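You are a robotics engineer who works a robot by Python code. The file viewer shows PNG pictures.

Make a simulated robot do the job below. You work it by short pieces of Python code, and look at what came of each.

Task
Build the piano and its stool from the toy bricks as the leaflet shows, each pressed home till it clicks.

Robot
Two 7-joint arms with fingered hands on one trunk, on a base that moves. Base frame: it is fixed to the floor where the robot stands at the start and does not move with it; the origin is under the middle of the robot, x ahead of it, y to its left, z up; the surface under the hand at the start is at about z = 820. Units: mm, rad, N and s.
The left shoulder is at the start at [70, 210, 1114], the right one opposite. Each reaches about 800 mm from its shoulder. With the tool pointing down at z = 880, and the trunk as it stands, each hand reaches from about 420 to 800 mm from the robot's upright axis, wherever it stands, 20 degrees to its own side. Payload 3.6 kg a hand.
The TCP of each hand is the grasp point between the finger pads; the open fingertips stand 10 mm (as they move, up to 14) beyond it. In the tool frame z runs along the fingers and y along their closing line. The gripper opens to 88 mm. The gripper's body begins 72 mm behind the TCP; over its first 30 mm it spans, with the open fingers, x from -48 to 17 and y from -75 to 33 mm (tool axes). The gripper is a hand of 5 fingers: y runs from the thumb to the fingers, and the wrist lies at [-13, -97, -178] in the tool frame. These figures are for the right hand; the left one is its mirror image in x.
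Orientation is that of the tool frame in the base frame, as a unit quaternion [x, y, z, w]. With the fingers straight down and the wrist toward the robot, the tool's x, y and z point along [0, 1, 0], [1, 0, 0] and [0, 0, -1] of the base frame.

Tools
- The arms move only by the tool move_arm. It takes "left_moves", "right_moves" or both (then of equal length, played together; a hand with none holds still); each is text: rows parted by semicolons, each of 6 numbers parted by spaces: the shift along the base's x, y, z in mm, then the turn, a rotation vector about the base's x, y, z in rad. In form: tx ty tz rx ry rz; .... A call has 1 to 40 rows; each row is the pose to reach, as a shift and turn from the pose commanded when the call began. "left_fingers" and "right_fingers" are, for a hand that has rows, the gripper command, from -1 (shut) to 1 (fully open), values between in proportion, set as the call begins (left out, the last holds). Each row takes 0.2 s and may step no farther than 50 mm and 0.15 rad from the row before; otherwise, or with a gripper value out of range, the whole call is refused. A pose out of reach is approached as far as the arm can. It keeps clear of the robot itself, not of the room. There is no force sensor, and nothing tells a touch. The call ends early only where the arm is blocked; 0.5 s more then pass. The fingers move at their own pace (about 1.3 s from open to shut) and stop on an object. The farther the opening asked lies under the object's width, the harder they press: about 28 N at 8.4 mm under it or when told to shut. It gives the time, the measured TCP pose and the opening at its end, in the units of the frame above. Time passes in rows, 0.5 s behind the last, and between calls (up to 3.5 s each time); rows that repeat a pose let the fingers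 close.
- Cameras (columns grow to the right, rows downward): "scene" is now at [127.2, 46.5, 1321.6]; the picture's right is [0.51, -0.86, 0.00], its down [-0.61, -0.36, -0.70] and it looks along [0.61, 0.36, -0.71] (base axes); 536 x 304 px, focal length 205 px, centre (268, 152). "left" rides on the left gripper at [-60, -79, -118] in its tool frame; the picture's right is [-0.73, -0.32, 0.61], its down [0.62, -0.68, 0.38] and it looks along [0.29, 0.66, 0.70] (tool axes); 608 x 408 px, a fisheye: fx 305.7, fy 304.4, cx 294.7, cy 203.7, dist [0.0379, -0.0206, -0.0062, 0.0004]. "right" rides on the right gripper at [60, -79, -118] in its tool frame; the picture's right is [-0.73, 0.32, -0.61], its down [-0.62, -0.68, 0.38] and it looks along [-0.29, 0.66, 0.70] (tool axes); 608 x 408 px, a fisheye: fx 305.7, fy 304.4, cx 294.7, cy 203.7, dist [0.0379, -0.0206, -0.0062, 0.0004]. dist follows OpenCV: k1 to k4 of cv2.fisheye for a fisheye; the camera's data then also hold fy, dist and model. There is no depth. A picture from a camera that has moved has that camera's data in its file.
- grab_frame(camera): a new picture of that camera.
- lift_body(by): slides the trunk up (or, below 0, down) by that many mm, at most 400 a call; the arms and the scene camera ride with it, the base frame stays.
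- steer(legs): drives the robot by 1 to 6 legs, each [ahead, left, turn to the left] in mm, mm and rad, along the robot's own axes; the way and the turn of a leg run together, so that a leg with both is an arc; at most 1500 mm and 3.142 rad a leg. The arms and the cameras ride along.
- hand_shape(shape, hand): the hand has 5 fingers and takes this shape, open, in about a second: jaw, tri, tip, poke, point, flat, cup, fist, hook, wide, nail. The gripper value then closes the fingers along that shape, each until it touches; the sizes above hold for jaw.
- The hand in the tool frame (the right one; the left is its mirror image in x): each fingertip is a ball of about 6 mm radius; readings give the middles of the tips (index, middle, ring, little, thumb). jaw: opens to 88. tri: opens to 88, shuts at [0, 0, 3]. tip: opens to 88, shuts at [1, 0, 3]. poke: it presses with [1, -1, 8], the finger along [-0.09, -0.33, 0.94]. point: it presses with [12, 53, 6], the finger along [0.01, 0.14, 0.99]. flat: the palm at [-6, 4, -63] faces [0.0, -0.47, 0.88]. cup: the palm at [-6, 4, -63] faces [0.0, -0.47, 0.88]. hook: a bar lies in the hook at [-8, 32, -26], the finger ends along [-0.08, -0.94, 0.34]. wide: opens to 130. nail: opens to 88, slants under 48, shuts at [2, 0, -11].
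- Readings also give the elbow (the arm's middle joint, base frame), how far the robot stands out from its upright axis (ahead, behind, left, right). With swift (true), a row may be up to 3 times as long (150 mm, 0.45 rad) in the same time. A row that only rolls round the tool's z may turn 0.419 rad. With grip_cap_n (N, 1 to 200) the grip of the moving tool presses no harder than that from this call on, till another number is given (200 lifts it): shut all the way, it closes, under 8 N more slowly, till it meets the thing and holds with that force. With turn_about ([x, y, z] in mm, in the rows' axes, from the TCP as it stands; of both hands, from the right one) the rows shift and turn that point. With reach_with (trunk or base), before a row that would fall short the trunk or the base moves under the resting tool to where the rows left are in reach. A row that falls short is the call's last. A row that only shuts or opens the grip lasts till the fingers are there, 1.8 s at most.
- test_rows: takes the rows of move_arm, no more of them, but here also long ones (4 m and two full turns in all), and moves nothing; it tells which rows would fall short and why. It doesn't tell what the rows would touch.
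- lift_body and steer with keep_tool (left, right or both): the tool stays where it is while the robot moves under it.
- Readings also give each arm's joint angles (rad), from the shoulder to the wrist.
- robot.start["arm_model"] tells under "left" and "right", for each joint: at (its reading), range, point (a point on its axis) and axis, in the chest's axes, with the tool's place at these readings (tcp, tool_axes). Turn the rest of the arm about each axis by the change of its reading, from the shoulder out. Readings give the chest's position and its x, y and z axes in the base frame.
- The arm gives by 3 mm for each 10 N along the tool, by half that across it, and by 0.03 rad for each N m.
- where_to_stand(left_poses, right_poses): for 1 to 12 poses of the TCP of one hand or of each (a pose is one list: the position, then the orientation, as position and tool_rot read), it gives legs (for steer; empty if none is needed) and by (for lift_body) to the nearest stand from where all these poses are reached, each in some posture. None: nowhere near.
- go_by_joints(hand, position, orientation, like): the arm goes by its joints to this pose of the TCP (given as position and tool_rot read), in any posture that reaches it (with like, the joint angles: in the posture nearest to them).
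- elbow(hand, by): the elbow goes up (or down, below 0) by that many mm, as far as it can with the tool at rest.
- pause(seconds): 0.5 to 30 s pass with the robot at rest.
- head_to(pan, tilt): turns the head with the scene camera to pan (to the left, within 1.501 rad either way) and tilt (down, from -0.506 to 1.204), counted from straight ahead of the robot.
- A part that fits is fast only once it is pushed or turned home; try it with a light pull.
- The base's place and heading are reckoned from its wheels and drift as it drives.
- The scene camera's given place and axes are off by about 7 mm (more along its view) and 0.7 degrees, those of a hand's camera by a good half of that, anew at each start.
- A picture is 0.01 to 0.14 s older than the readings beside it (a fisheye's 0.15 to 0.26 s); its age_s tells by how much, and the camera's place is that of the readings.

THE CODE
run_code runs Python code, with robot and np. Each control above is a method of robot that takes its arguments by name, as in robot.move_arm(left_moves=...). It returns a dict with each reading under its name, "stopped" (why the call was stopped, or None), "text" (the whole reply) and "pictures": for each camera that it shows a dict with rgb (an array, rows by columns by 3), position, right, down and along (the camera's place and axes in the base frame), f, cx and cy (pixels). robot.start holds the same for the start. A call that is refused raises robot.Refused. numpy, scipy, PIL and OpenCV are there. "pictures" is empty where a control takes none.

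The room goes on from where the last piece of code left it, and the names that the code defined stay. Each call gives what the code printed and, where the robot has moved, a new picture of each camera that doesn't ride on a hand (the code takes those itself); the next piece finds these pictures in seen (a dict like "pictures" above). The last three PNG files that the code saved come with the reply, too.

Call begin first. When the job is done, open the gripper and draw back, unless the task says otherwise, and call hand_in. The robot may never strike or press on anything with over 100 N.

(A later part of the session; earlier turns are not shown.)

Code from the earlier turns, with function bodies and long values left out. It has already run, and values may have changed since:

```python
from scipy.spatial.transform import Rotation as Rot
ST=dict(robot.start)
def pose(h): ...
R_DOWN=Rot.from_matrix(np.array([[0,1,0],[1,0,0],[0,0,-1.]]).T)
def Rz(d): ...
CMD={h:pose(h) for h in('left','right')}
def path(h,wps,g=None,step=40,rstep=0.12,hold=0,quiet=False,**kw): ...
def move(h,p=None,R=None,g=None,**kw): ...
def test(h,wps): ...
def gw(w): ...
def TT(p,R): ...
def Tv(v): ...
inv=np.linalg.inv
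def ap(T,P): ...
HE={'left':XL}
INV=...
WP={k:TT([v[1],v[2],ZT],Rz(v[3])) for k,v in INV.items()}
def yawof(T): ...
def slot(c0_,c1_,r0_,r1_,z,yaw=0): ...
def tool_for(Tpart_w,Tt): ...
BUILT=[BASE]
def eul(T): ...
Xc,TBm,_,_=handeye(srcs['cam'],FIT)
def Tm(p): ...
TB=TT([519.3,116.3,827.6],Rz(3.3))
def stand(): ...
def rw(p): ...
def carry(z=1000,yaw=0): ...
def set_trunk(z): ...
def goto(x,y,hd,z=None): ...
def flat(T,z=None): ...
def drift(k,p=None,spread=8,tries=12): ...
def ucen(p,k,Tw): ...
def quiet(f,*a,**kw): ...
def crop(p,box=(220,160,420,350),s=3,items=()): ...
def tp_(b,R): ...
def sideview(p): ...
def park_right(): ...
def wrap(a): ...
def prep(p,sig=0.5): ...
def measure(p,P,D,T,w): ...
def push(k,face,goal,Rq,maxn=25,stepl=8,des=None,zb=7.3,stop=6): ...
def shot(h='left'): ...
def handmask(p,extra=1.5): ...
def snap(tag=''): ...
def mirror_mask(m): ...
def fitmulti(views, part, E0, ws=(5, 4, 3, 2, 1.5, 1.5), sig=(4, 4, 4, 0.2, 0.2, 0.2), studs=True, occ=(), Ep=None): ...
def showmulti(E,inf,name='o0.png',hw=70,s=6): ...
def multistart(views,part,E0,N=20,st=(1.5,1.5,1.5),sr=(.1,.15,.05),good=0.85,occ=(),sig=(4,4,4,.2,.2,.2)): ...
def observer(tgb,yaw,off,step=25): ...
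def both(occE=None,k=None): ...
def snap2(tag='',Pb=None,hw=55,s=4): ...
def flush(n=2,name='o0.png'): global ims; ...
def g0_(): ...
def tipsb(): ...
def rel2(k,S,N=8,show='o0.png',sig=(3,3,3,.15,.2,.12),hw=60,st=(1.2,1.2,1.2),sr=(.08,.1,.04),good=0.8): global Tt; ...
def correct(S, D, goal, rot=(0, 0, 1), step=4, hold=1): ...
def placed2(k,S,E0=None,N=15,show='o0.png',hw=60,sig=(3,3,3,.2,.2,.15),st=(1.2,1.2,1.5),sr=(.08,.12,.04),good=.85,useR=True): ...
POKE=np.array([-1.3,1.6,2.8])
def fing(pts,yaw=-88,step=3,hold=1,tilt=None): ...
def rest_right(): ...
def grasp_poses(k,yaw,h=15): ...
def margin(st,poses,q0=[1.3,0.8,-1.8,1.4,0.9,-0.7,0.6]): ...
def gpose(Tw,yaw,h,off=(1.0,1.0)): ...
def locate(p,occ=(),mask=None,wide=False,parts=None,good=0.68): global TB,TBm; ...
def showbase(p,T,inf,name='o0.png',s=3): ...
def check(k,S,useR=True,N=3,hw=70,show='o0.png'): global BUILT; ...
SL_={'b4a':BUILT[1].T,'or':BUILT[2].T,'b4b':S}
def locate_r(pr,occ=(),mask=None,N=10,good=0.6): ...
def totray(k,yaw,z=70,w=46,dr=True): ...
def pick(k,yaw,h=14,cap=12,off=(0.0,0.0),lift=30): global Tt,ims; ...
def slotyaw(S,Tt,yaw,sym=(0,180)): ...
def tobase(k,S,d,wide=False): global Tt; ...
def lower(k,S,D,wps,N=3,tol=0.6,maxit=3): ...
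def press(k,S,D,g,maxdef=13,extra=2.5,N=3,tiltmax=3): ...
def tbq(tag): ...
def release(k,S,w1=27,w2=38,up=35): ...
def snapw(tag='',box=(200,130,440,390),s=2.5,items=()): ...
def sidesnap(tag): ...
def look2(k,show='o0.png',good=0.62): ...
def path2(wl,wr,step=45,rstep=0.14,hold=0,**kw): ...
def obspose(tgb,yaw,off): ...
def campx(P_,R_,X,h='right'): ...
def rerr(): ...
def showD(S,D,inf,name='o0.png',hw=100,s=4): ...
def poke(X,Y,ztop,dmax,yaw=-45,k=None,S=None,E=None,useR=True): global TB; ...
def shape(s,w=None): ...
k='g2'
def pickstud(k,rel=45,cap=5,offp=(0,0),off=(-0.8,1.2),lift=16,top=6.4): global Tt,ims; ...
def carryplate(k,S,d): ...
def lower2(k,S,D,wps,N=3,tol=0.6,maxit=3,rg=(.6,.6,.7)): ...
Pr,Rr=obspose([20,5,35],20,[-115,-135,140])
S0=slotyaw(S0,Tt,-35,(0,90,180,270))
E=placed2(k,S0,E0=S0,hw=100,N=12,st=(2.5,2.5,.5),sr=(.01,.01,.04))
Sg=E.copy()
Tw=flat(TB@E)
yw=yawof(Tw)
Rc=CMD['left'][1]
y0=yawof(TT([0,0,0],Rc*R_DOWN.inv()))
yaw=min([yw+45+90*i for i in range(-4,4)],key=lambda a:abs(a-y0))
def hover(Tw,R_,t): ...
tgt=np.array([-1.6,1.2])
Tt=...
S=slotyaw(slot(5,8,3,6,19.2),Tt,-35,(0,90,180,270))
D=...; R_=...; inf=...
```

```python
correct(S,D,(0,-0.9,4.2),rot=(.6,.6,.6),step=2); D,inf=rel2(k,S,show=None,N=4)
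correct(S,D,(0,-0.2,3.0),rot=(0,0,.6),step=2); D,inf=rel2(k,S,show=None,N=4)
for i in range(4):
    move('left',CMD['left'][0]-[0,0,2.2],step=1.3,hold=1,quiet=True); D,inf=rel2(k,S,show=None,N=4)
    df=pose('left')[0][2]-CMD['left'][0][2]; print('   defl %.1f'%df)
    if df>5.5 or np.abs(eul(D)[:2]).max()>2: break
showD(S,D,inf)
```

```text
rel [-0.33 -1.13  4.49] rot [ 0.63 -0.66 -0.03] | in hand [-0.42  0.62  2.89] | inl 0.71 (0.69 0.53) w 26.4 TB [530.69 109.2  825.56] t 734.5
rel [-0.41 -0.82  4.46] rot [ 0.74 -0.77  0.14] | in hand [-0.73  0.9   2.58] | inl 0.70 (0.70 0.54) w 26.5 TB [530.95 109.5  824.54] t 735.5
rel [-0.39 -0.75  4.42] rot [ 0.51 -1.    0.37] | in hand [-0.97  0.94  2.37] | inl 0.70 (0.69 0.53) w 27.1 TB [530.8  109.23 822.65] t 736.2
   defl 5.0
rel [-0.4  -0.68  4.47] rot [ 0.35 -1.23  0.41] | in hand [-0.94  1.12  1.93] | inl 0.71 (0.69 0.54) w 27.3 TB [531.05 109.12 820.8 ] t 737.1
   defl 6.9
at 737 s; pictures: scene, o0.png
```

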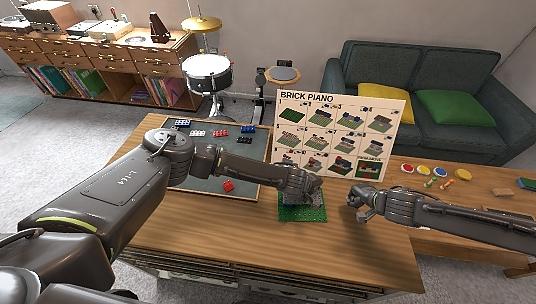

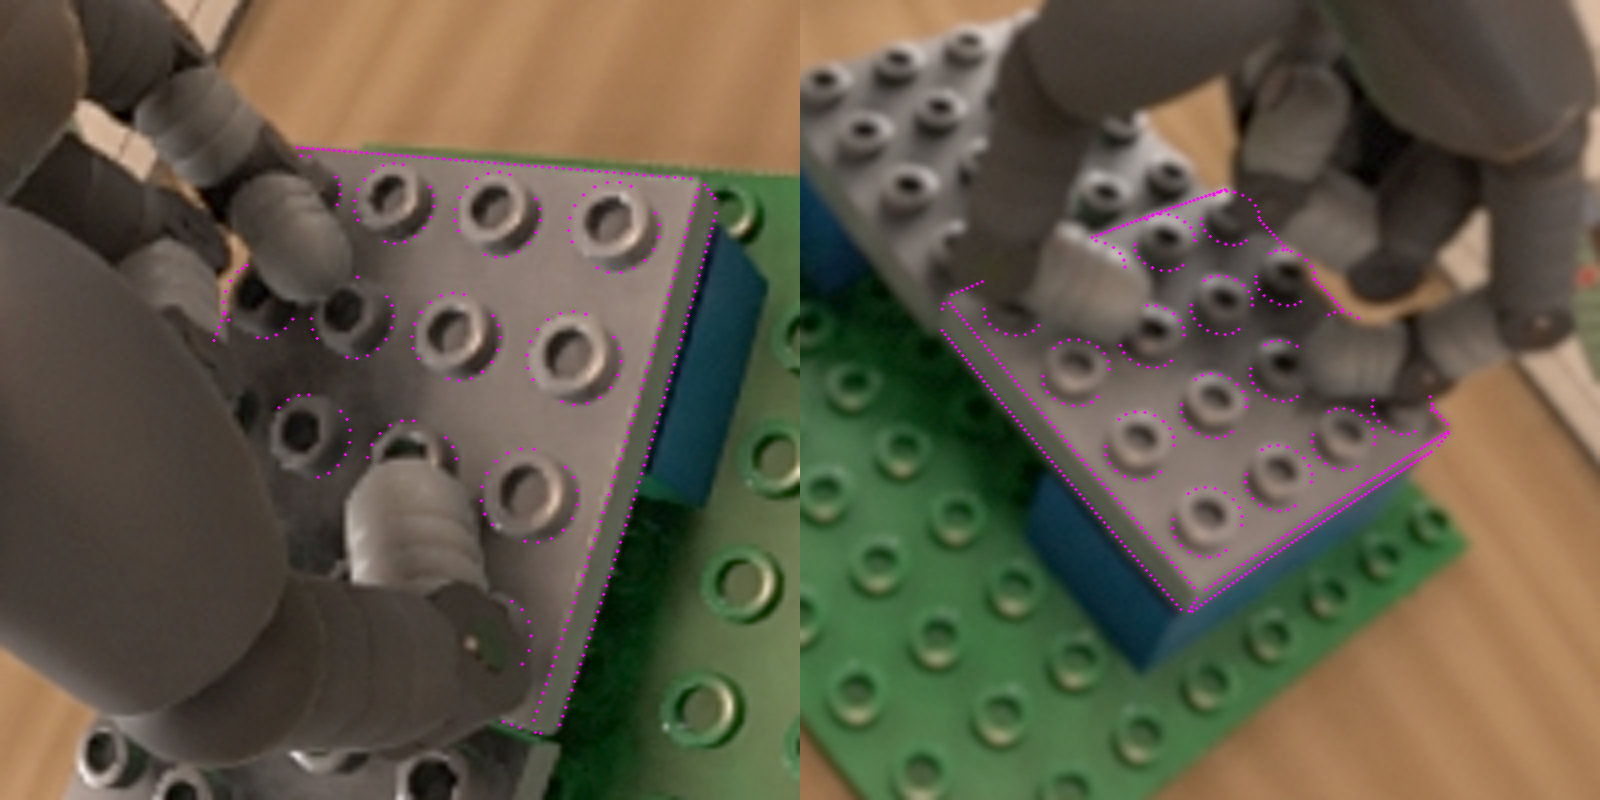

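```python
move('left',CMD['left'][0]+[0,0,7.5],step=2.5,hold=1,quiet=True); D,inf=rel2(k,S,show=None,N=4)
for i in range(3):
    correct(S,D,(0.35,0.1,4.4),rot=(0.5,0.5,.6),step=2); D,inf=rel2(k,S,show=None,N=4)
    if D[2,3]<4 or np.abs(D[:2,3]-[0.3,0.1]).max()<0.4: break
for i in range(3):
    move('left',CMD['left'][0]-[0,0,2.2],step=1.3,hold=1,quiet=True); D,inf=rel2(k,S,show=None,N=4)
    df=pose('left')[0][2]-CMD['left'][0][2]; print('   defl %.1f'%df)
    if df>5.5 or np.abs(eul(D)[:2]).max()>2: break
showD(S,D,inf)
```

```text
rel [-0.73 -0.23  4.5 ] rot [ 0.31 -0.85  1.05] | in hand [-1.13  0.85  2.46] | inl 0.68 (0.68 0.51) w 26.1 TB [531.12 108.71 827.76] t 738.1
rel [0.62 0.4  5.14] rot [0.05 0.06 0.53] | in hand [-1.2   0.65  2.88] | inl 0.70 (0.66 0.55) w 25.9 TB [530.83 108.47 826.59] t 739.1
rel [0.45 0.13 3.96] rot [ 0.15 -0.09  0.24] | in hand [-1.18  0.7   2.94] | inl 0.70 (0.68 0.54) w 26.3 TB [530.98 108.76 825.54] t 739.8
   defl 1.8
rel [0.32 0.18 3.87] rot [-0.1  -0.22  0.12] | in hand [-1.21  0.69  2.62] | inl 0.69 (0.69 0.55) w 26.7 TB [531.04 108.75 823.81] t 740.5
   defl 3.8
rel [0.36 0.14 3.62] rot [-0.65 -0.62  0.15] | in hand [-0.84  0.81  2.23] | inl 0.69 (0.70 0.54) w 27.4 TB [531.35 109.06 822.19] t 741.2
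   defl 5.9
at 741 s; pictures: scene, o0.png
```

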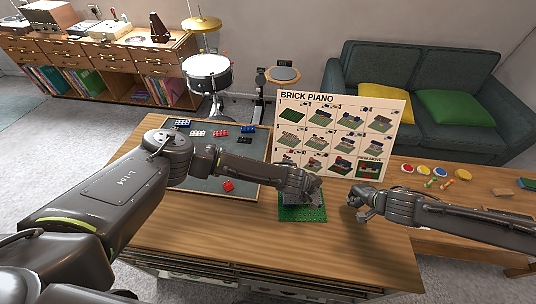

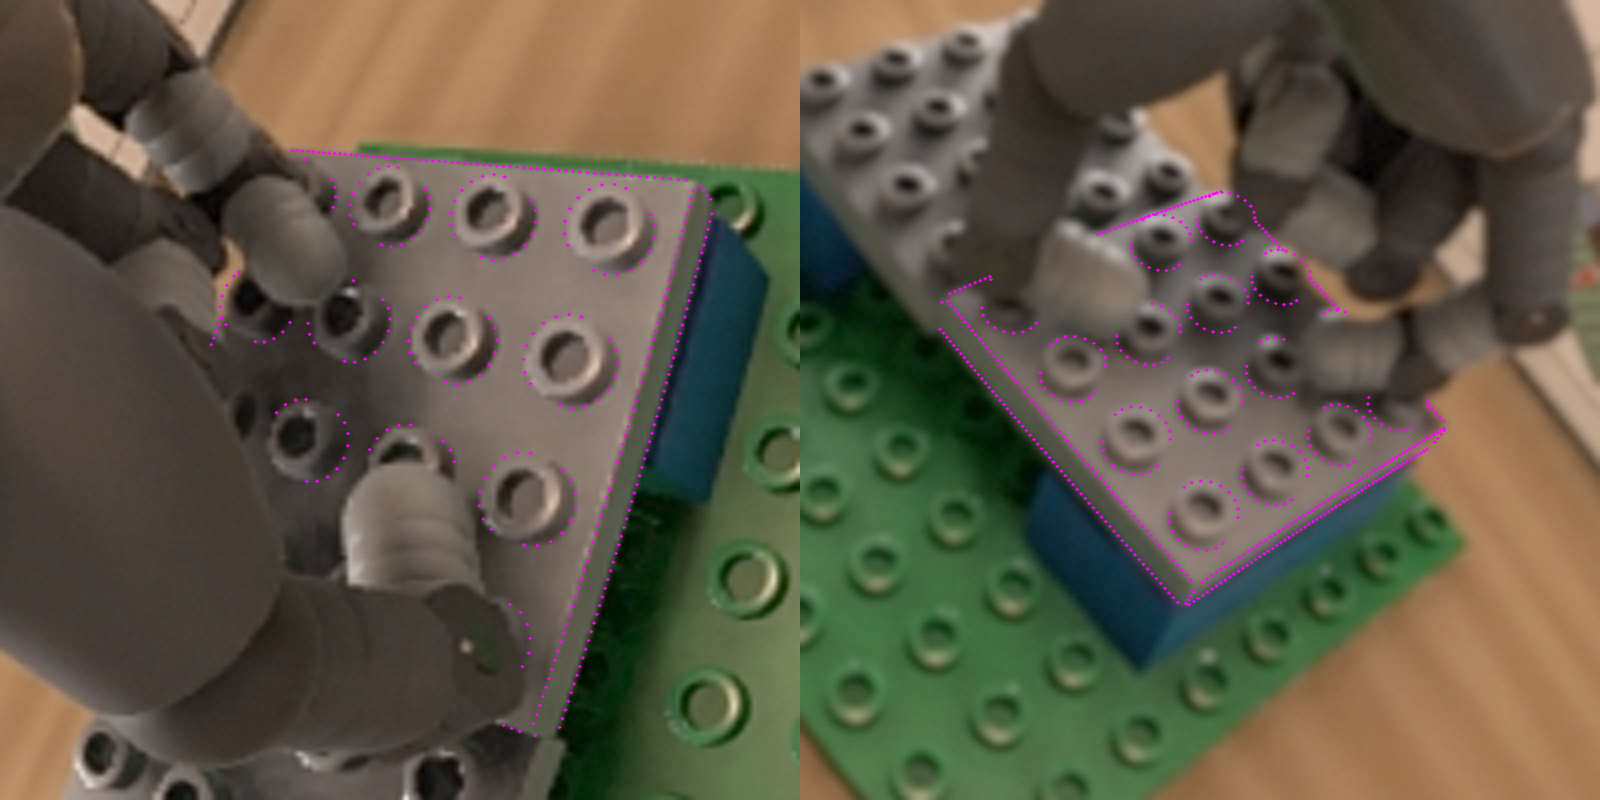

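```python
for i in range(4):
    move('left',CMD['left'][0]-[0,0,2.2],step=1.3,hold=1,quiet=True); D,inf=rel2(k,S,show=None,N=4)
    df=pose('left')[0][2]-CMD['left'][0][2]; print('   defl %.1f'%df)
    if D[2,3]<2.8 or np.abs(eul(D)[:2]).max()>2.5: break
def unpinch(w=33):
    df=pose('left')[0][2]-CMD['left'][0][2]
    move('left',CMD['left'][0]+[0,0,df-1],step=3,hold=1,quiet=True)
    move('left',CMD['left'][0]+[0,0,3],g=gw(w),step=1.5,hold=2,quiet=True)
    p0=CMD['left'][0]; path('left',[(p0+[0,0,12],None,3),(p0+[0,0,45],None,12)],hold=1,quiet=True)
def DtoE(S,D): return S@TT([0,0,0],S[:3,:3].T)@D@TT([0,0,0],S[:3,:3])
if D[2,3]<3.2:
    unpinch(); shape('poke')
    fing([(32,-32,62,15)],yaw=-45); E=placed2(k,S,E0=DtoE(S,D),hw=100,N=4)
else: showD(S,D,inf)
```

```text
rel [0.34 0.14 3.37] rot [-0.84 -1.28  0.16] | in hand [-0.9   0.76  1.72] | inl 0.70 (0.69 0.54) w 28.1 TB [531.28 109.12 820.85] t 741.9
   defl 6.3
rel [0.33 0.15 2.98] rot [-1.76 -1.96  0.08] | in hand [-0.98  0.58  1.18] | inl 0.68 (0.69 0.55) w 28.7 TB [531.09 109.21 819.6 ] t 742.6
   defl 8.7
rel [0.4  0.14 2.69] rot [-2.17 -2.14  0.08] | in hand [-1.04  0.58  0.97] | inl 0.67 (0.69 0.55) w 29.0 TB [530.95 109.19 818.01] t 743.3
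   defl 10.4
placed g2 [ 0.43 -0.03  2.19] rot [-3.09 -2.01 -0.07] inl 0.71 (0.81, 0.56) TB [531.07 109.41 826.99] 10.7
at 751 s; pictures: scene, o0.png
```

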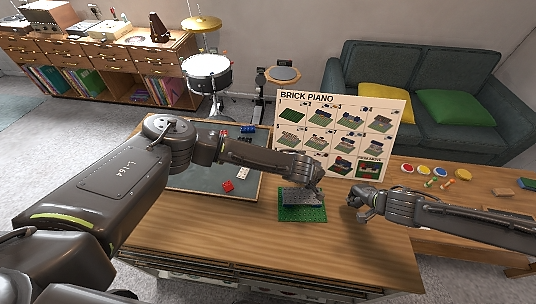

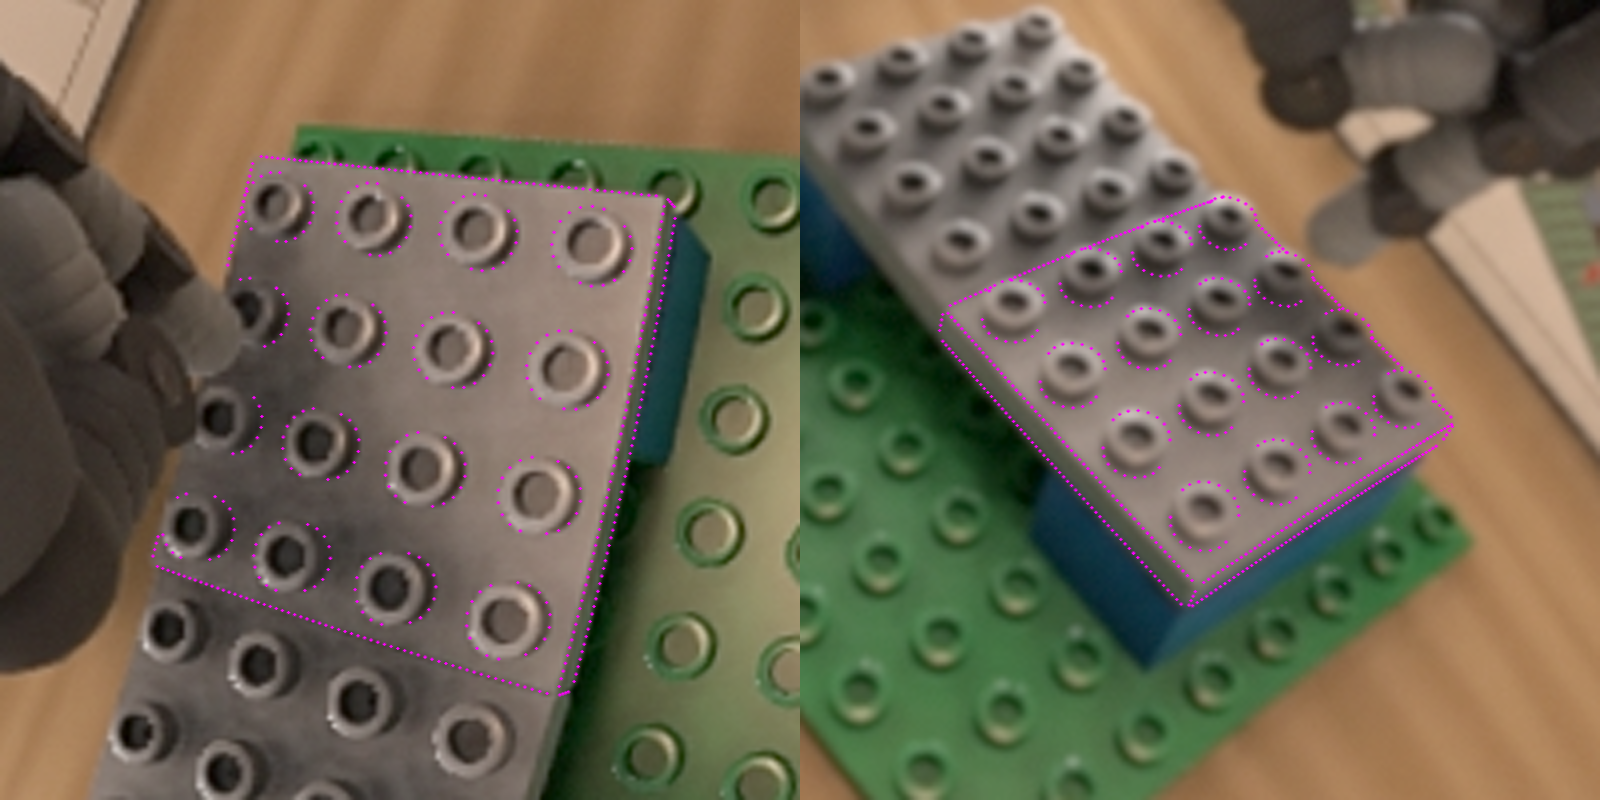

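```python
def poke(X,Y,ztop,dmax,yaw=-45,k=None,S=None,E=None,comp=6,loc=True):
    global TB
    fing([(X,Y,ztop+18,12)],yaw=yaw)
    if loc: p=shot(); locate(p,occ=[] if k is None else [INV[k][0].at(inv(Tm(p))@TBm@E)])
    fing([(X,Y,ztop+9,4)],yaw=yaw); e0=min(1.5,pose('left')[0][2]-CMD['left'][0][2]); TB0=TB.copy(); log=[]
    for i in range(12):
        df=pose('left')[0][2]-CMD['left'][0][2]-e0
        if df>dmax-0.9: break
        move('left',CMD['left'][0]-[0,0,min(4,dmax-df)],step=1.4,hold=1,quiet=True)
        log.append((round(pose('left')[0][2]-TB0[2,3]-POKE[2]-6,1),round(pose('left')[0][2]-CMD['left'][0][2]-e0,1)))
    print('poke',X,Y,[(float(a),float(b)) for a,b in log])
    df=pose('left')[0][2]-CMD['left'][0][2]; p0,R0=CMD['left']; c=R0.apply([0,-comp,0])
    path('left',[(p0+[0,0,max(df-5,0)],None,3),(p0+c+[0,0,df+4],None,1.8),(p0+c+[0,0,df+8],None,2),(p0+c+[0,0,df+24],None,6)],hold=1,quiet=True)
poke(32,-48,29,15,k=k,S=S,E=E)
E=placed2(k,S,E0=S@Tv([0,0,.8,0,0,0]),hw=100,N=6,sr=(.03,.03,.01),st=(.5,.5,1),good=.72)
```

```text
poke 32 -48 [(28.9, 2.1), (27.2, 4.4), (25.6, 6.8), (24.2, 9.4), (24.3, 13.5), (24.2, 14.9)]
placed g2 [0.31 0.13 1.9 ] rot [ 1.51  2.51 -0.02] inl 0.81 (0.82, 0.58) TB [531.64 108.29 826.77] 11.1
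at 764 s; pictures: scene, o0.png
```

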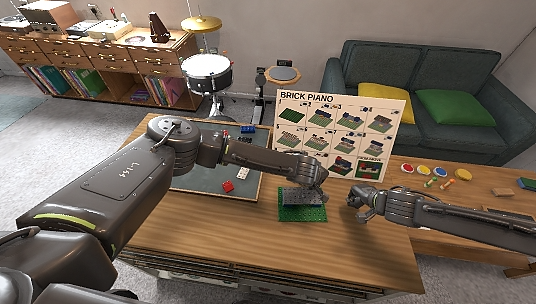

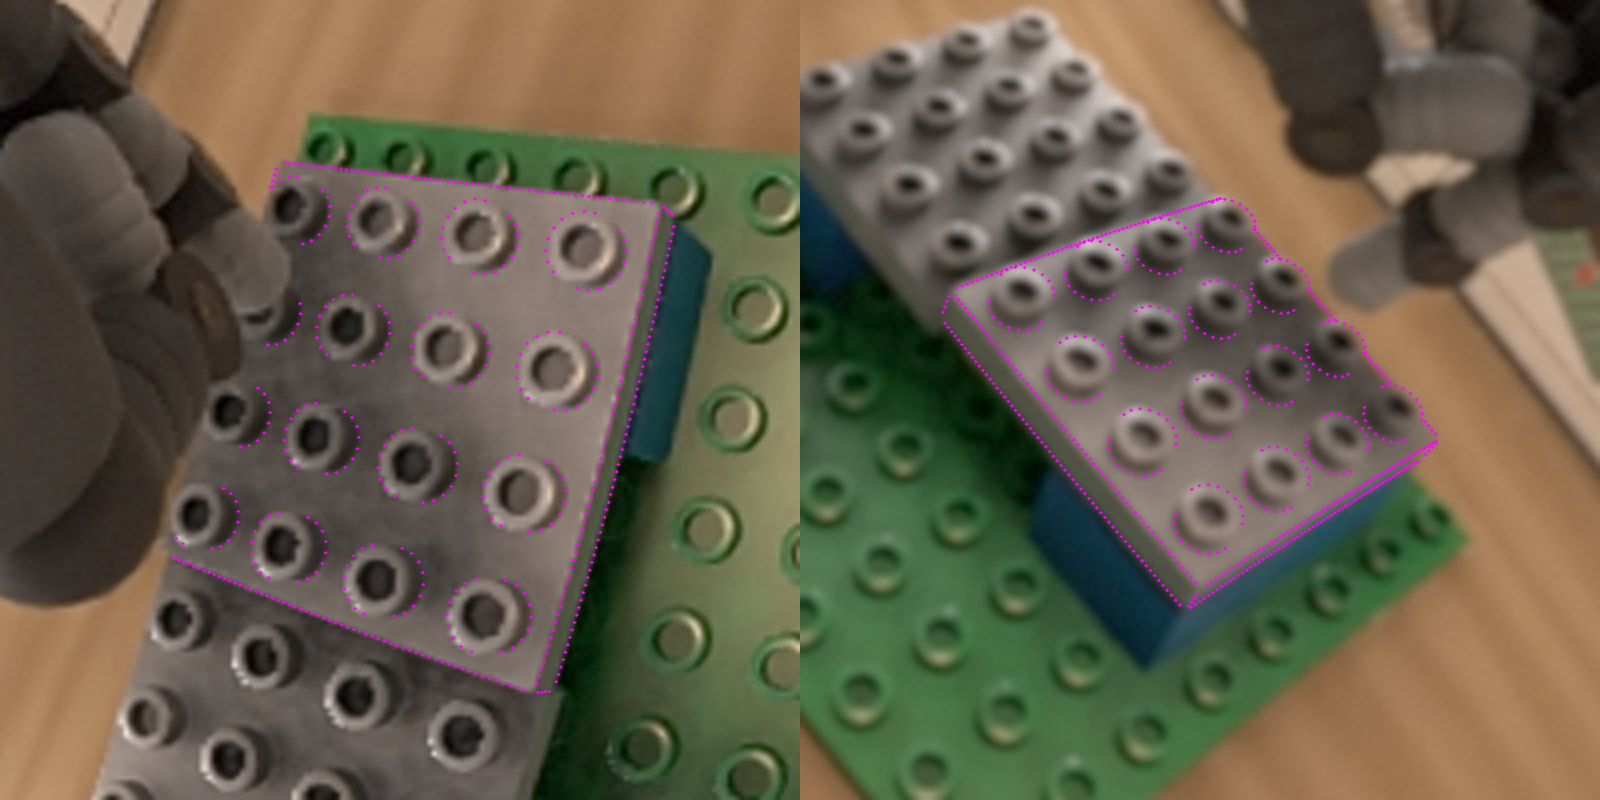

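```python
poke(16,-32,27.5,16,k=k,S=S,E=E)
E=placed2(k,S,E0=S@Tv([0,0,.5,0,0,0]),hw=100,N=6,sr=(.03,.03,.01),st=(.5,.5,1),good=.75)
```

```text
poke 16 -32 [(27.2, 0.8), (27.5, 5.1), (27.3, 8.9), (25.3, 10.9), (24.8, 14.4), (24.6, 15.8)]
placed g2 [0.4  0.1  0.01] rot [-0.23 -0.09 -0.04] inl 0.76 (0.73, 0.6) TB [533.24 106.5  828.46] 11.5
at 776 s; pictures: scene, o0.png
```

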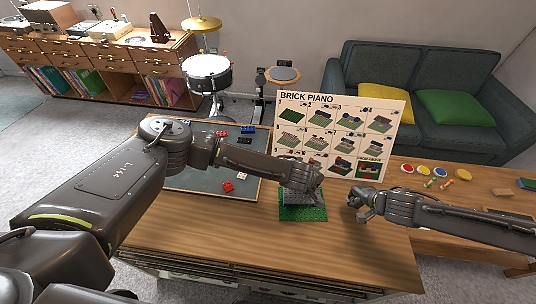

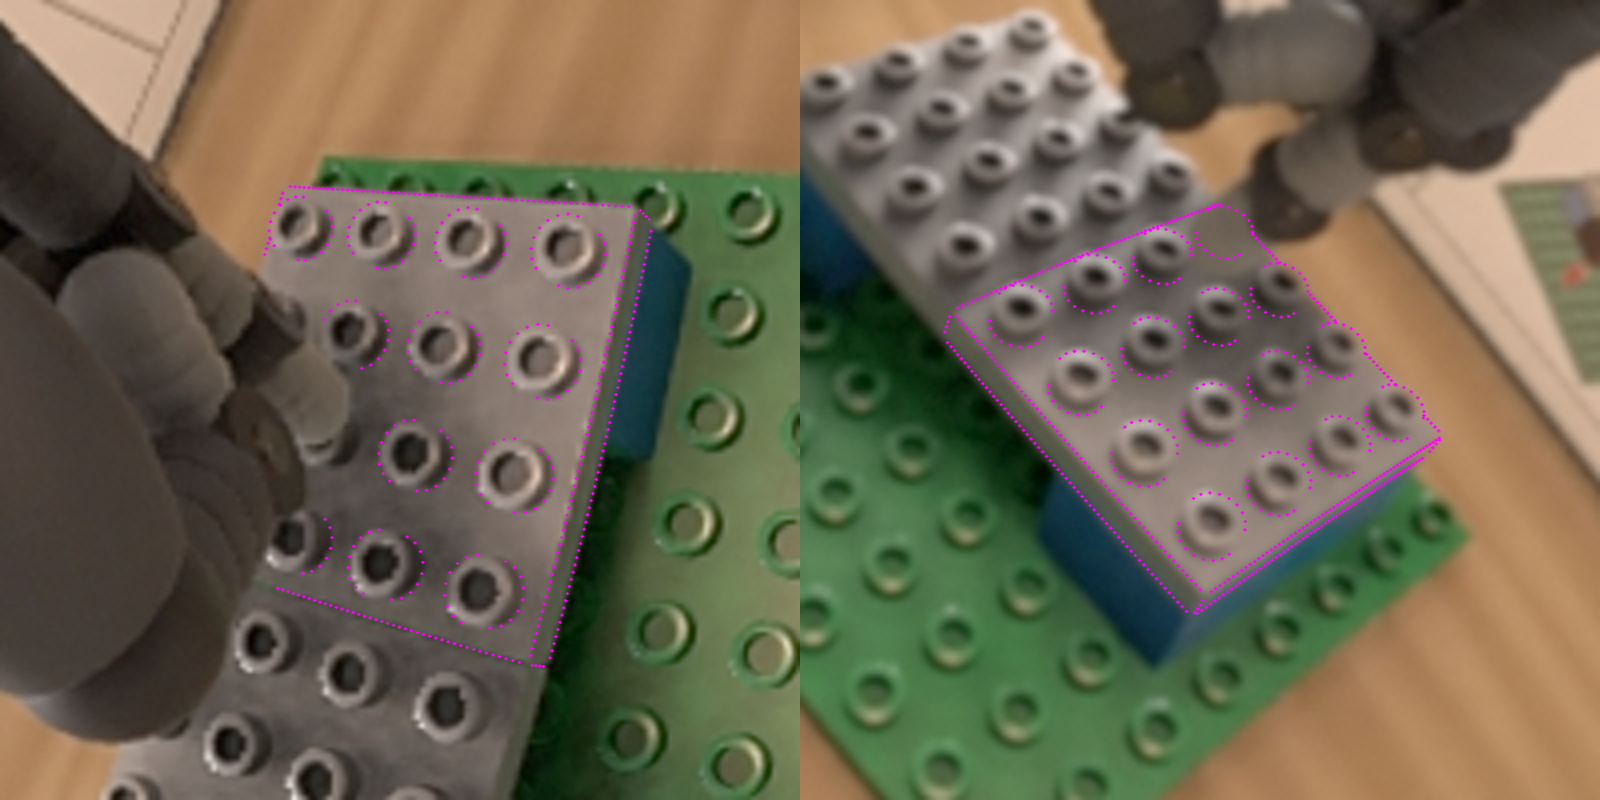

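```python
BUILT.append(INV[k][0].at(S)); SL_[k]=S
move('left',CMD['left'][0]+[0,0,50],step=20,quiet=True); shape('nail',30)
k='w1'
def tonail(k,rel,z=57):
    c=WP[k][:3,3]; R_=Rz(wrap(yawof(WP[k])+rel))*R_DOWN; p0,R0=CMD['left']
    t=test('left',[([c[0],c[1],930],R_),([c[0],c[1],822],R_)]).split('\n')[0]
    if 'every' not in t: print(t); return None
    wps=[([520,300,950],Rot.from_rotvec((R_*R0.inv()).as_rotvec()*.5)*R0,40)] if p0[1]<270 else [([p0[0],p0[1],920],R0,30)]
    path('left',wps+[([c[0],c[1],925],R_,40),([c[0],c[1],828+z],R_,20)],hold=1,quiet=True)
    return look2(k)
WP[k]=flat(WP[k],828); print(yawof(WP[k])); Tw=tonail(k,-45)
Pr,Rr=obspose([0,32,35],20,[-120,-125,135]); print(Pr,campx(Pr,Rr,ap(TB,[0,32,32]))); move('right',Pr,Rr,step=25,quiet=True)
```

```text
82.10974748540463
w1 [611.52 336.61 828.17] rot [-0.04  0.02 82.37] 0.9
[501.9  -16.56 880.57] [160.54  53.14]
at 786 s; pictures: scene, o0.png
```

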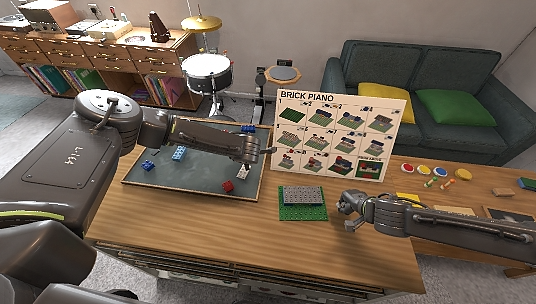

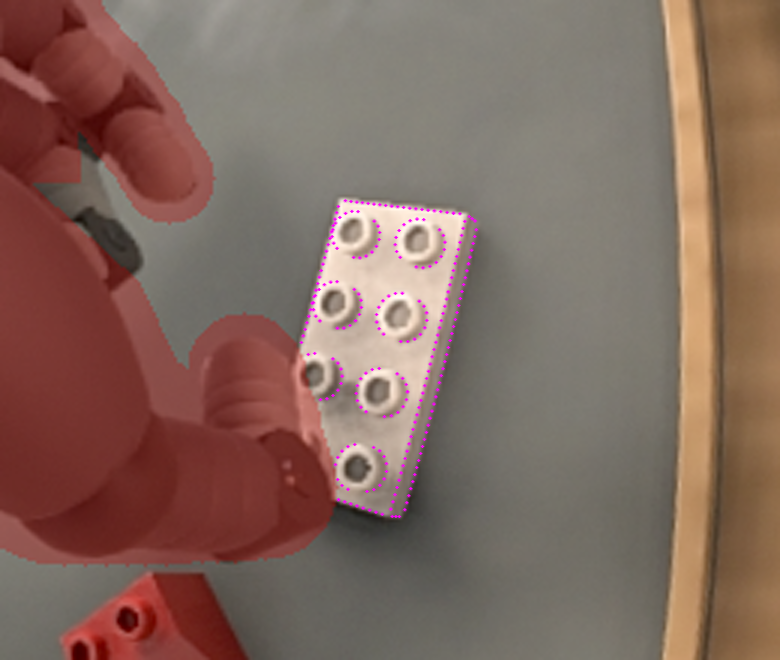

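```python
ok=pickstud(k,rel=-45,off=(-2.2,0.8)); print(ok)
```

```text
w1 [613.38 337.32 827.91] rot [-0.19 -0.01 82.01] 216 0.91 0.23 [0.39 0.17 0.58]
w1 [612.37 338.31 826.22] rot [-0.12  0.05 82.17] 196 0.9 0.23 [0.41 0.17 0.54]
in tool [-0.79  0.59 11.68]
830.6 0.9; 829.4 0.6; 828.2 0.5; 827.0 1.7; 825.8 2.7; w1 [612.01 337.88 824.34] rot [-0.17  0.06 81.82] 174 0.87 0.25 [0.44 0.19 0.56]
[-1.93  0.85  1.48]
down 793.3 w 30.2 [[-1.4, 20.8, -10.8], [6.7, -3.1, -39.2], [-0.9, -21.8, -12.1]] z 828.5 cmd 825.8
shut 794.4 w 28.8 [[-2.0, 19.0, -11.8], [6.8, -2.7, -43.0], [-1.5, -20.7, -12.1]] z 829.1 cmd 825.8
lift 795.5 w 25.5 [[-0.5, 17.9, -10.8], [7.1, -3.5, -45.0], [-0.8, -21.2, -11.2]] z 840.6 cmd 841.8
held [-1.74  1.85  4.49] rot [-179.88   -0.27   45.45] 185 0.9 0.23 [0.56 0.23 0.69 0.69 0.61 0.48] 25.5
True
at 796 s; pictures: scene, o0.png
```

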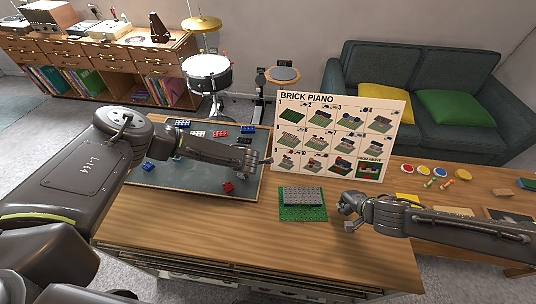

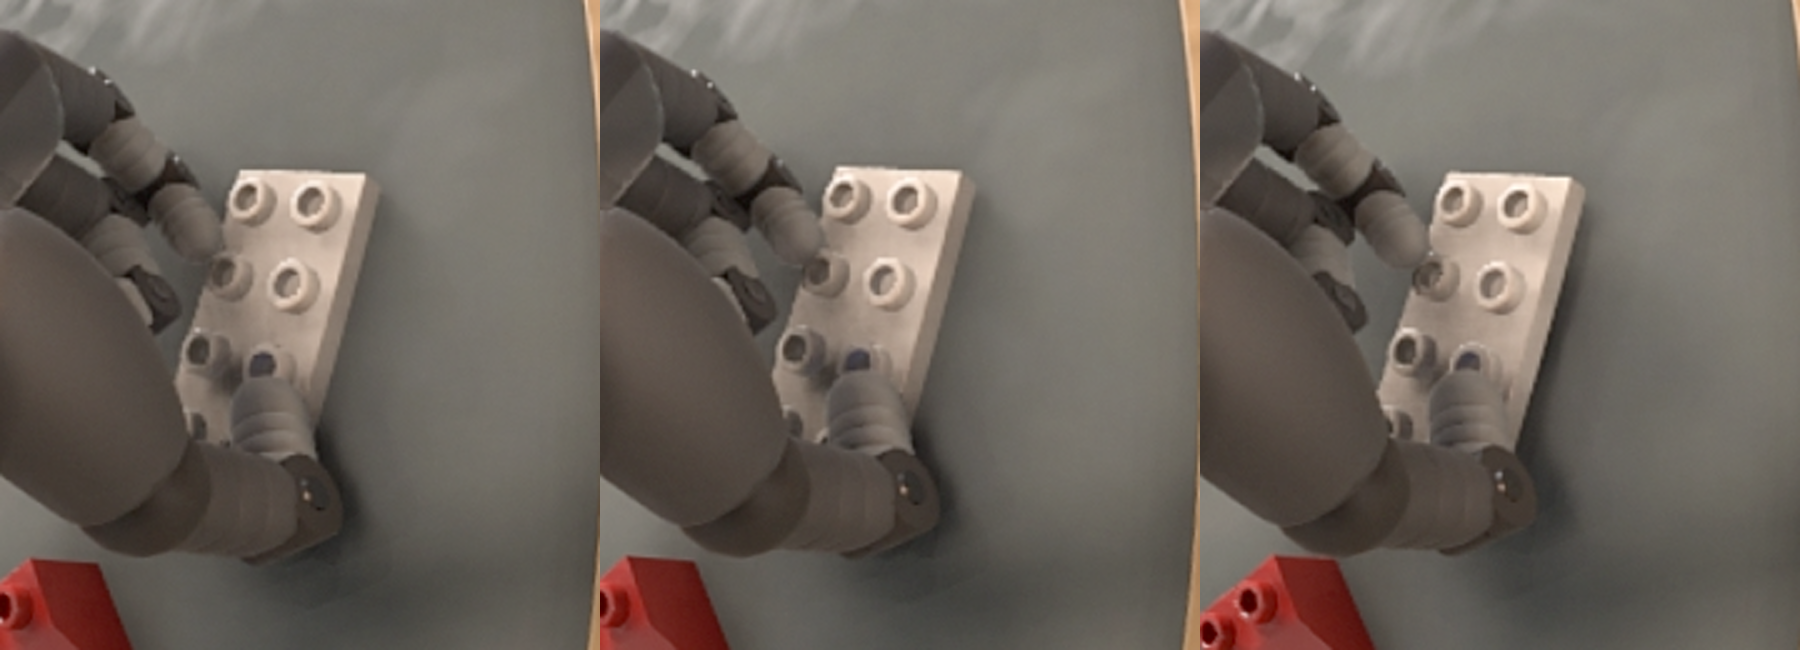

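```python
def smooth(wps,vmax=35,acc=12,hold=1,rstep=0.12,**kw):
    # rows along a polyline with eased speed
    p0,R0=CMD['left']; P=[p0]+[np.array(w[0],float) for w in wps]; Rs=[R0]+[w[1] for w in wps]
    L=[max(np.linalg.norm(P[i+1]-P[i]),(Rs[i+1]*Rs[i].inv()).magnitude()/rstep*vmax) for i in range(len(wps))]; cs=np.r_[0,np.cumsum(L)]; s=0; v=0; out=[]
    while s<cs[-1]-1e-6:
        v=min(v+acc,vmax,max(acc*.6,np.sqrt(2*acc*(cs[-1]-s))-acc/2)); s=min(s+v,cs[-1]); i=min(np.searchsorted(cs,s,'left')-1,len(L)-1); t=(s-cs[i])/L[i]
        out.append((P[i]+(P[i+1]-P[i])*t,Rot.from_rotvec((Rs[i+1]*Rs[i].inv()).as_rotvec()*t)*Rs[i],100))
    path('left',out,rstep=0.149,hold=hold,quiet=True,**kw)
def carryplate(k,S,d,zmin=868):
    P_,R_=tool_for(TB@TT(d,np.eye(3))@S,Tt); R_=Rz(yawof(TT([0,0,0],R_*R_DOWN.inv())))*R_DOWN
    t=test('left',[(P_,R_),(P_-[0,0,30],R_)]).split('\n')[0]
    if 'every' not in t: print(t); return False
    p0,R0=CMD['left']; zt=max(P_[2]+3,zmin)
    smooth([([p0[0],p0[1],zt],R0),(P_,R_)]); return True
S=slotyaw(slot(1,4,3,4,25.6),Tt,-35)
carryplate(k,S,[0,0,18]); print(ST['left_grip_width'])
if ST['left_grip_width']>15:
    Tb,infb=locate(shot(),occ=[INV[k][0].at(inv(HE['left'])@Tt)],wide=True)
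    D,inf=rel2(k,S,show=None,N=10,st=(1,1,1),sr=(.05,.05,.02),good=.72)
    if infb['inl']>0.55 and inf['inl']>0.55: D,inf=lower2(k,S,D,[(0.3,0,8),(0.3,0.1,5.5)],N=6,tol=.5)
    showD(S,D,inf,hw=80,s=5)
```

```text
24.7
rel [-3.1   0.18 20.87] rot [ 2.18  1.64 -4.37] | in hand [-3.57  0.04  3.2 ] | inl 0.77 (0.76 0.71) w 24.7 TB [533.64 106.13 827.01] t 798.7
rel [-1.67 -1.67  7.94] rot [ 0.81  1.04 -2.14] | in hand [-3.66 -0.02  3.12] | inl 0.81 (0.77 0.68) w 24.7 TB [535.67 108.22 827.14] t 800.3
rel [ 0.1  -0.01  5.17] rot [ 0.2   0.63 -0.96] | in hand [-3.68  0.07  3.22] | inl 0.83 (0.78 0.68) w 24.7 TB [536.02 108.37 827.34] t 801.0
rel [-0.27  2.27  6.44] rot [-1.94 -0.47 -4.4 ] | in hand [-3.09 -2.27  1.39] | inl 0.29 (0.72 0.66) w 16.3 TB [534.69 107.89 828.15] t 802.0
poor
at 802 s; pictures: scene, o0.png
```

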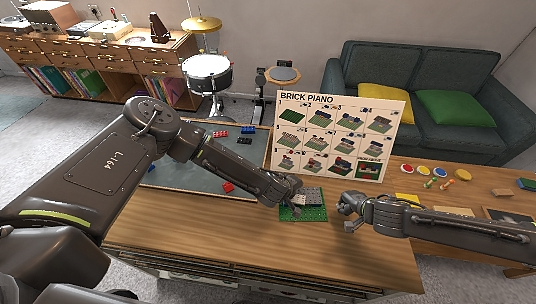

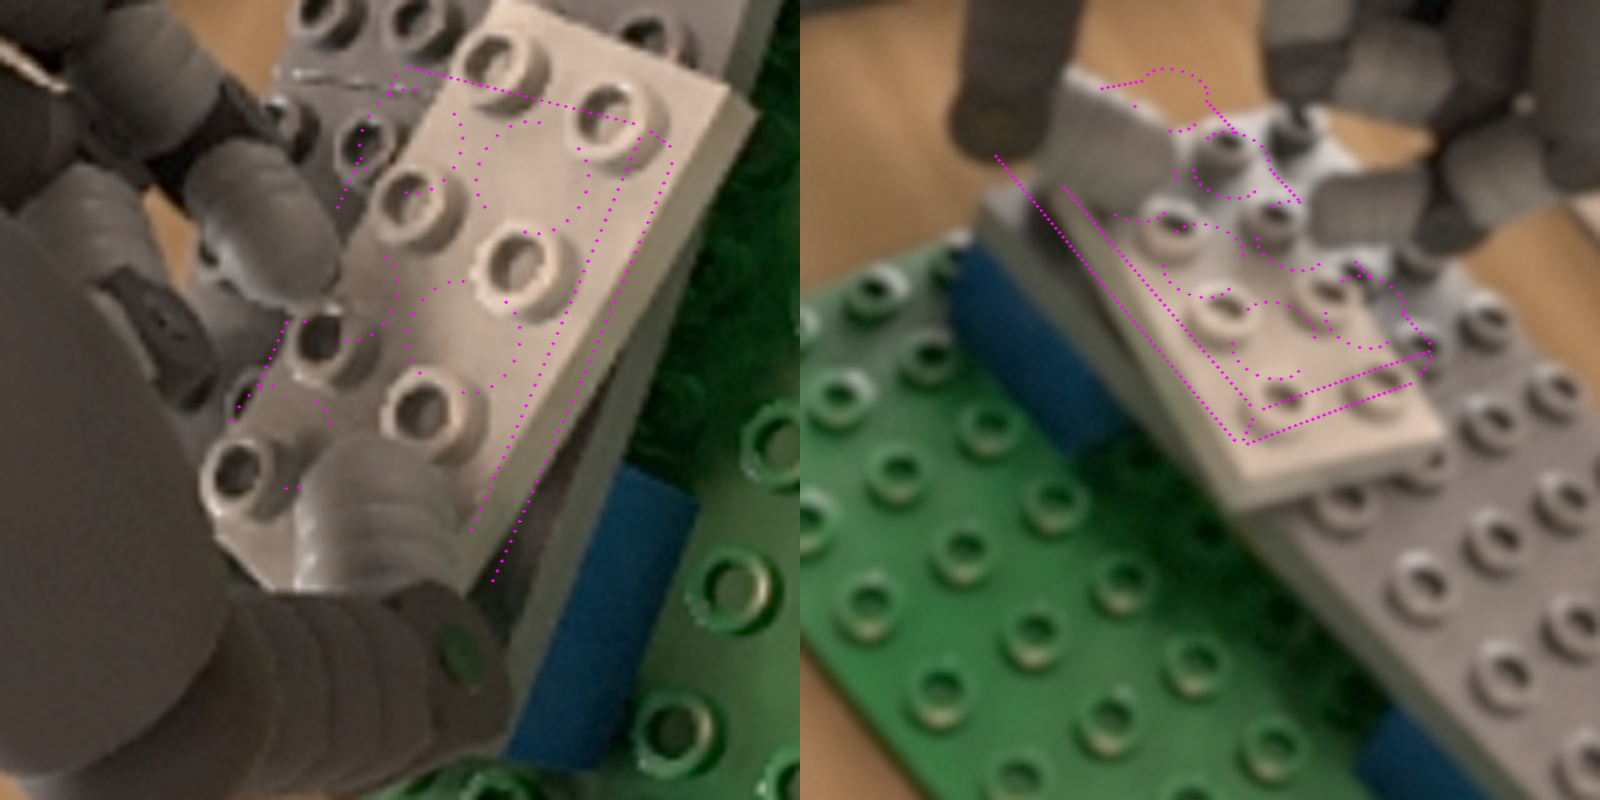

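```python
move('left',CMD['left'][0]+[0,0,5],g=gw(22),step=2,hold=1,quiet=True)
move('left',CMD['left'][0]+[0,0,18],step=5,hold=1,quiet=True)
move('left',g=gw(30),hold=3,quiet=True)
S0=TT([2,-10,4.5],np.eye(3))@S@TT([0,0,0],Rz(-10))
E=placed2(k,S,E0=S0,hw=90,N=30,st=(4,4,.5),sr=(.01,.01,.1),sig=(8,8,2,.1,.1,.3),good=.72)
```

```text
placed w1 [ 0.2  -7.94  3.99] rot [ -0.14   0.44 -12.62] inl 0.87 (0.77, 0.7) TB [534.71 108.29 828.25] 11.6
at 806 s; pictures: scene, o0.png
```

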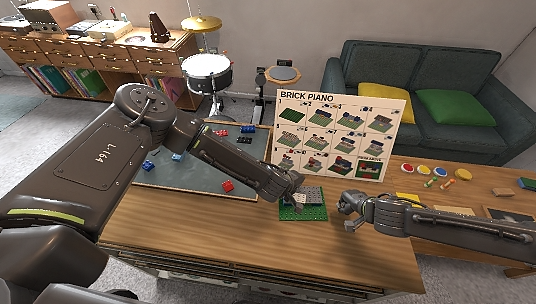

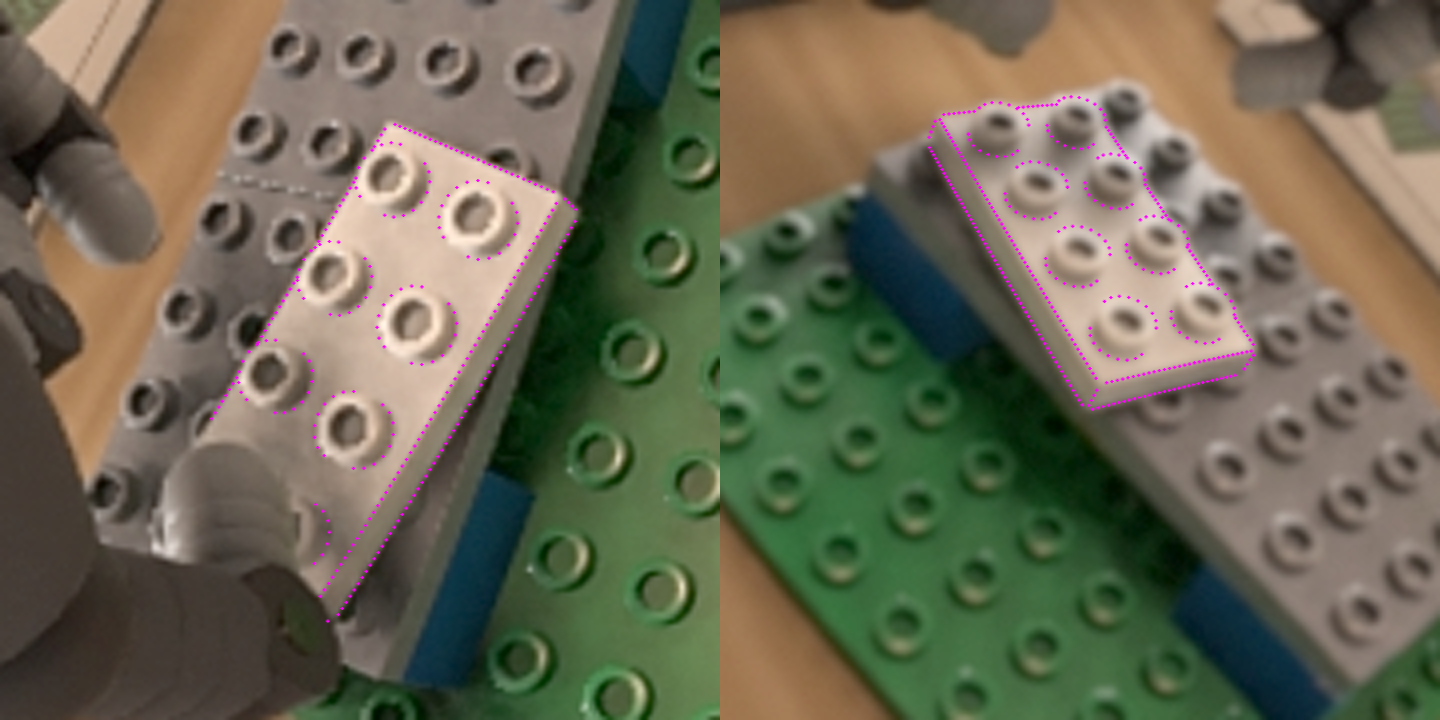

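```python
def repinch(k,E,rel,tgt=(-1.0,1.3),lift=6,sym=(0,180)):
    global Tt
    Sg=E.copy(); Tw=flat(TB@E); yw=yawof(Tw); tgt=np.array(tgt)
    y0=yawof(TT([0,0,0],CMD['left'][1]*R_DOWN.inv())); yaw=min([yw+rel+a+b for a in sym for b in(-360,0,360)],key=lambda a:abs(a-y0)); R_=Rz(yaw)*R_DOWN
    Tt=hover(Tw,R_,[*tgt,20]); D,inf=rel2(k,Sg,show=None,N=6,good=.72)
    def ref():
        global Tt
        D,inf=rel2(k,Sg,show=None,N=6,good=.72,st=(.7,.7,.7),sr=(.02,.02,.02)); return D,inf
    for i,z in enumerate((11,7.5,7.5,7.5)):
        d=np.r_[Tt[:2,3]-tgt,Tt[2,3]-z]
        if i>1 and abs(d[0])<0.45 and abs(d[1])<0.9: break
        move('left',CMD['left'][0]+R_.apply(d),step=4,hold=1,quiet=True); Tt=TT(-d,np.eye(3))@Tt; D,inf=ref()
    move('left',CMD['left'][0]-[0,0,Tt[2,3]-3],step=2,hold=1,quiet=True)
    for i in range(4):
        move('left',CMD['left'][0]-[0,0,1.2],hold=1,quiet=True); df=pose('left')[0][2]-CMD['left'][0][2]; print(round(df,1),end='; ')
        if df>2.0: break
    Tt[2,3]=2.4; D,inf=ref()
    if abs(Tt[0,3]+0.7)>1.0: print('off centre'); return False,D,inf
    move('left',g=-1,hold=1,grip_cap_n=5,quiet=True)
    move('left',CMD['left'][0]+[0,0,lift+df],step=5,hold=1,quiet=True); Tt[2,3]=3.2
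    D,inf=rel2(k,Sg,show=None,N=12,st=(1,1,1),sr=(.04,.04,.02),good=.72)
    return inf['inl']>0.55 and D[2,3]>2,D,inf
ok,D,inf=repinch(k,E,-45)
if ok:
    D=TT([0,0,0],S[:3,:3])@inv(S)@DtoE(E,D)@TT([0,0,0],S[:3,:3].T)
    correct(S,D,(0.3,0.1,8),rot=(.5,.5,1),step=5); D,inf=rel2(k,S,show=None,N=6,good=.72)
    D,inf=lower2(k,S,D,[(0.3,0.1,5.2)],N=6,tol=.55,maxit=2); showD(S,D,inf,hw=80,s=5)
else: showD(E,D,inf,hw=80,s=5)
```

```text
rel [-0.16 -0.01  0.15] rot [ 0.12 -0.17  0.17] | in hand [-1.78  1.6  19.77] | inl 0.86 (0.75 0.72) w 29.3 TB [534.39 107.63 828.26] t 807.0
rel [-0.11  0.01  0.12] rot [ 0.15 -0.1   0.14] | in hand [-0.62  1.87 12.18] | inl 0.86 (0.72 0.69) w 29.3 TB [535.13 107.45 827.14] t 808.0
rel [-0.13  0.    0.15] rot [ 0.17 -0.27  0.15] | in hand [-0.8   0.52  7.55] | inl 0.81 (0.74 0.69) w 29.3 TB [534.73 108.15 827.06] t 808.7
-0.2; -0.7; 0.6; 2.1; rel [ 0.27 -0.03  0.16] rot [ 0.16 -0.11 -0.27] | in hand [-0.54  0.32  0.71] | inl 0.83 (0.74 0.68) w 29.5 TB [534.37 108.52 824.47] t 812.1
rel [-0.2   0.17  3.48] rot [ 1.64 -0.37 -0.8 ] | in hand [-0.95  0.4   2.31] | inl 0.82 (0.74 0.68) w 25.5 TB [534.63 108.   827.7 ] t 814.2
rel [0.14 0.   7.04] rot [ 1.2  -0.52  0.07] | in hand [-1.05  0.39  2.84] | inl 0.79 (0.78 0.67) w 25.5 TB [534.65 108.1  828.07] t 815.4
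rel [-0.25  0.3   5.93] rot [0.82 0.22 0.03] | in hand [-1.09  0.36  2.86] | inl 0.81 (0.76 0.70) w 25.5 TB [535.31 107.88 827.46] t 816.2
rel [0.43 0.33 5.07] rot [0.67 0.15 0.07] | in hand [-1.06  0.4   2.95] | inl 0.83 (0.77 0.68) w 25.5 TB [535.39 107.47 827.68] t 816.6
at 817 s; pictures: scene, o0.png
```

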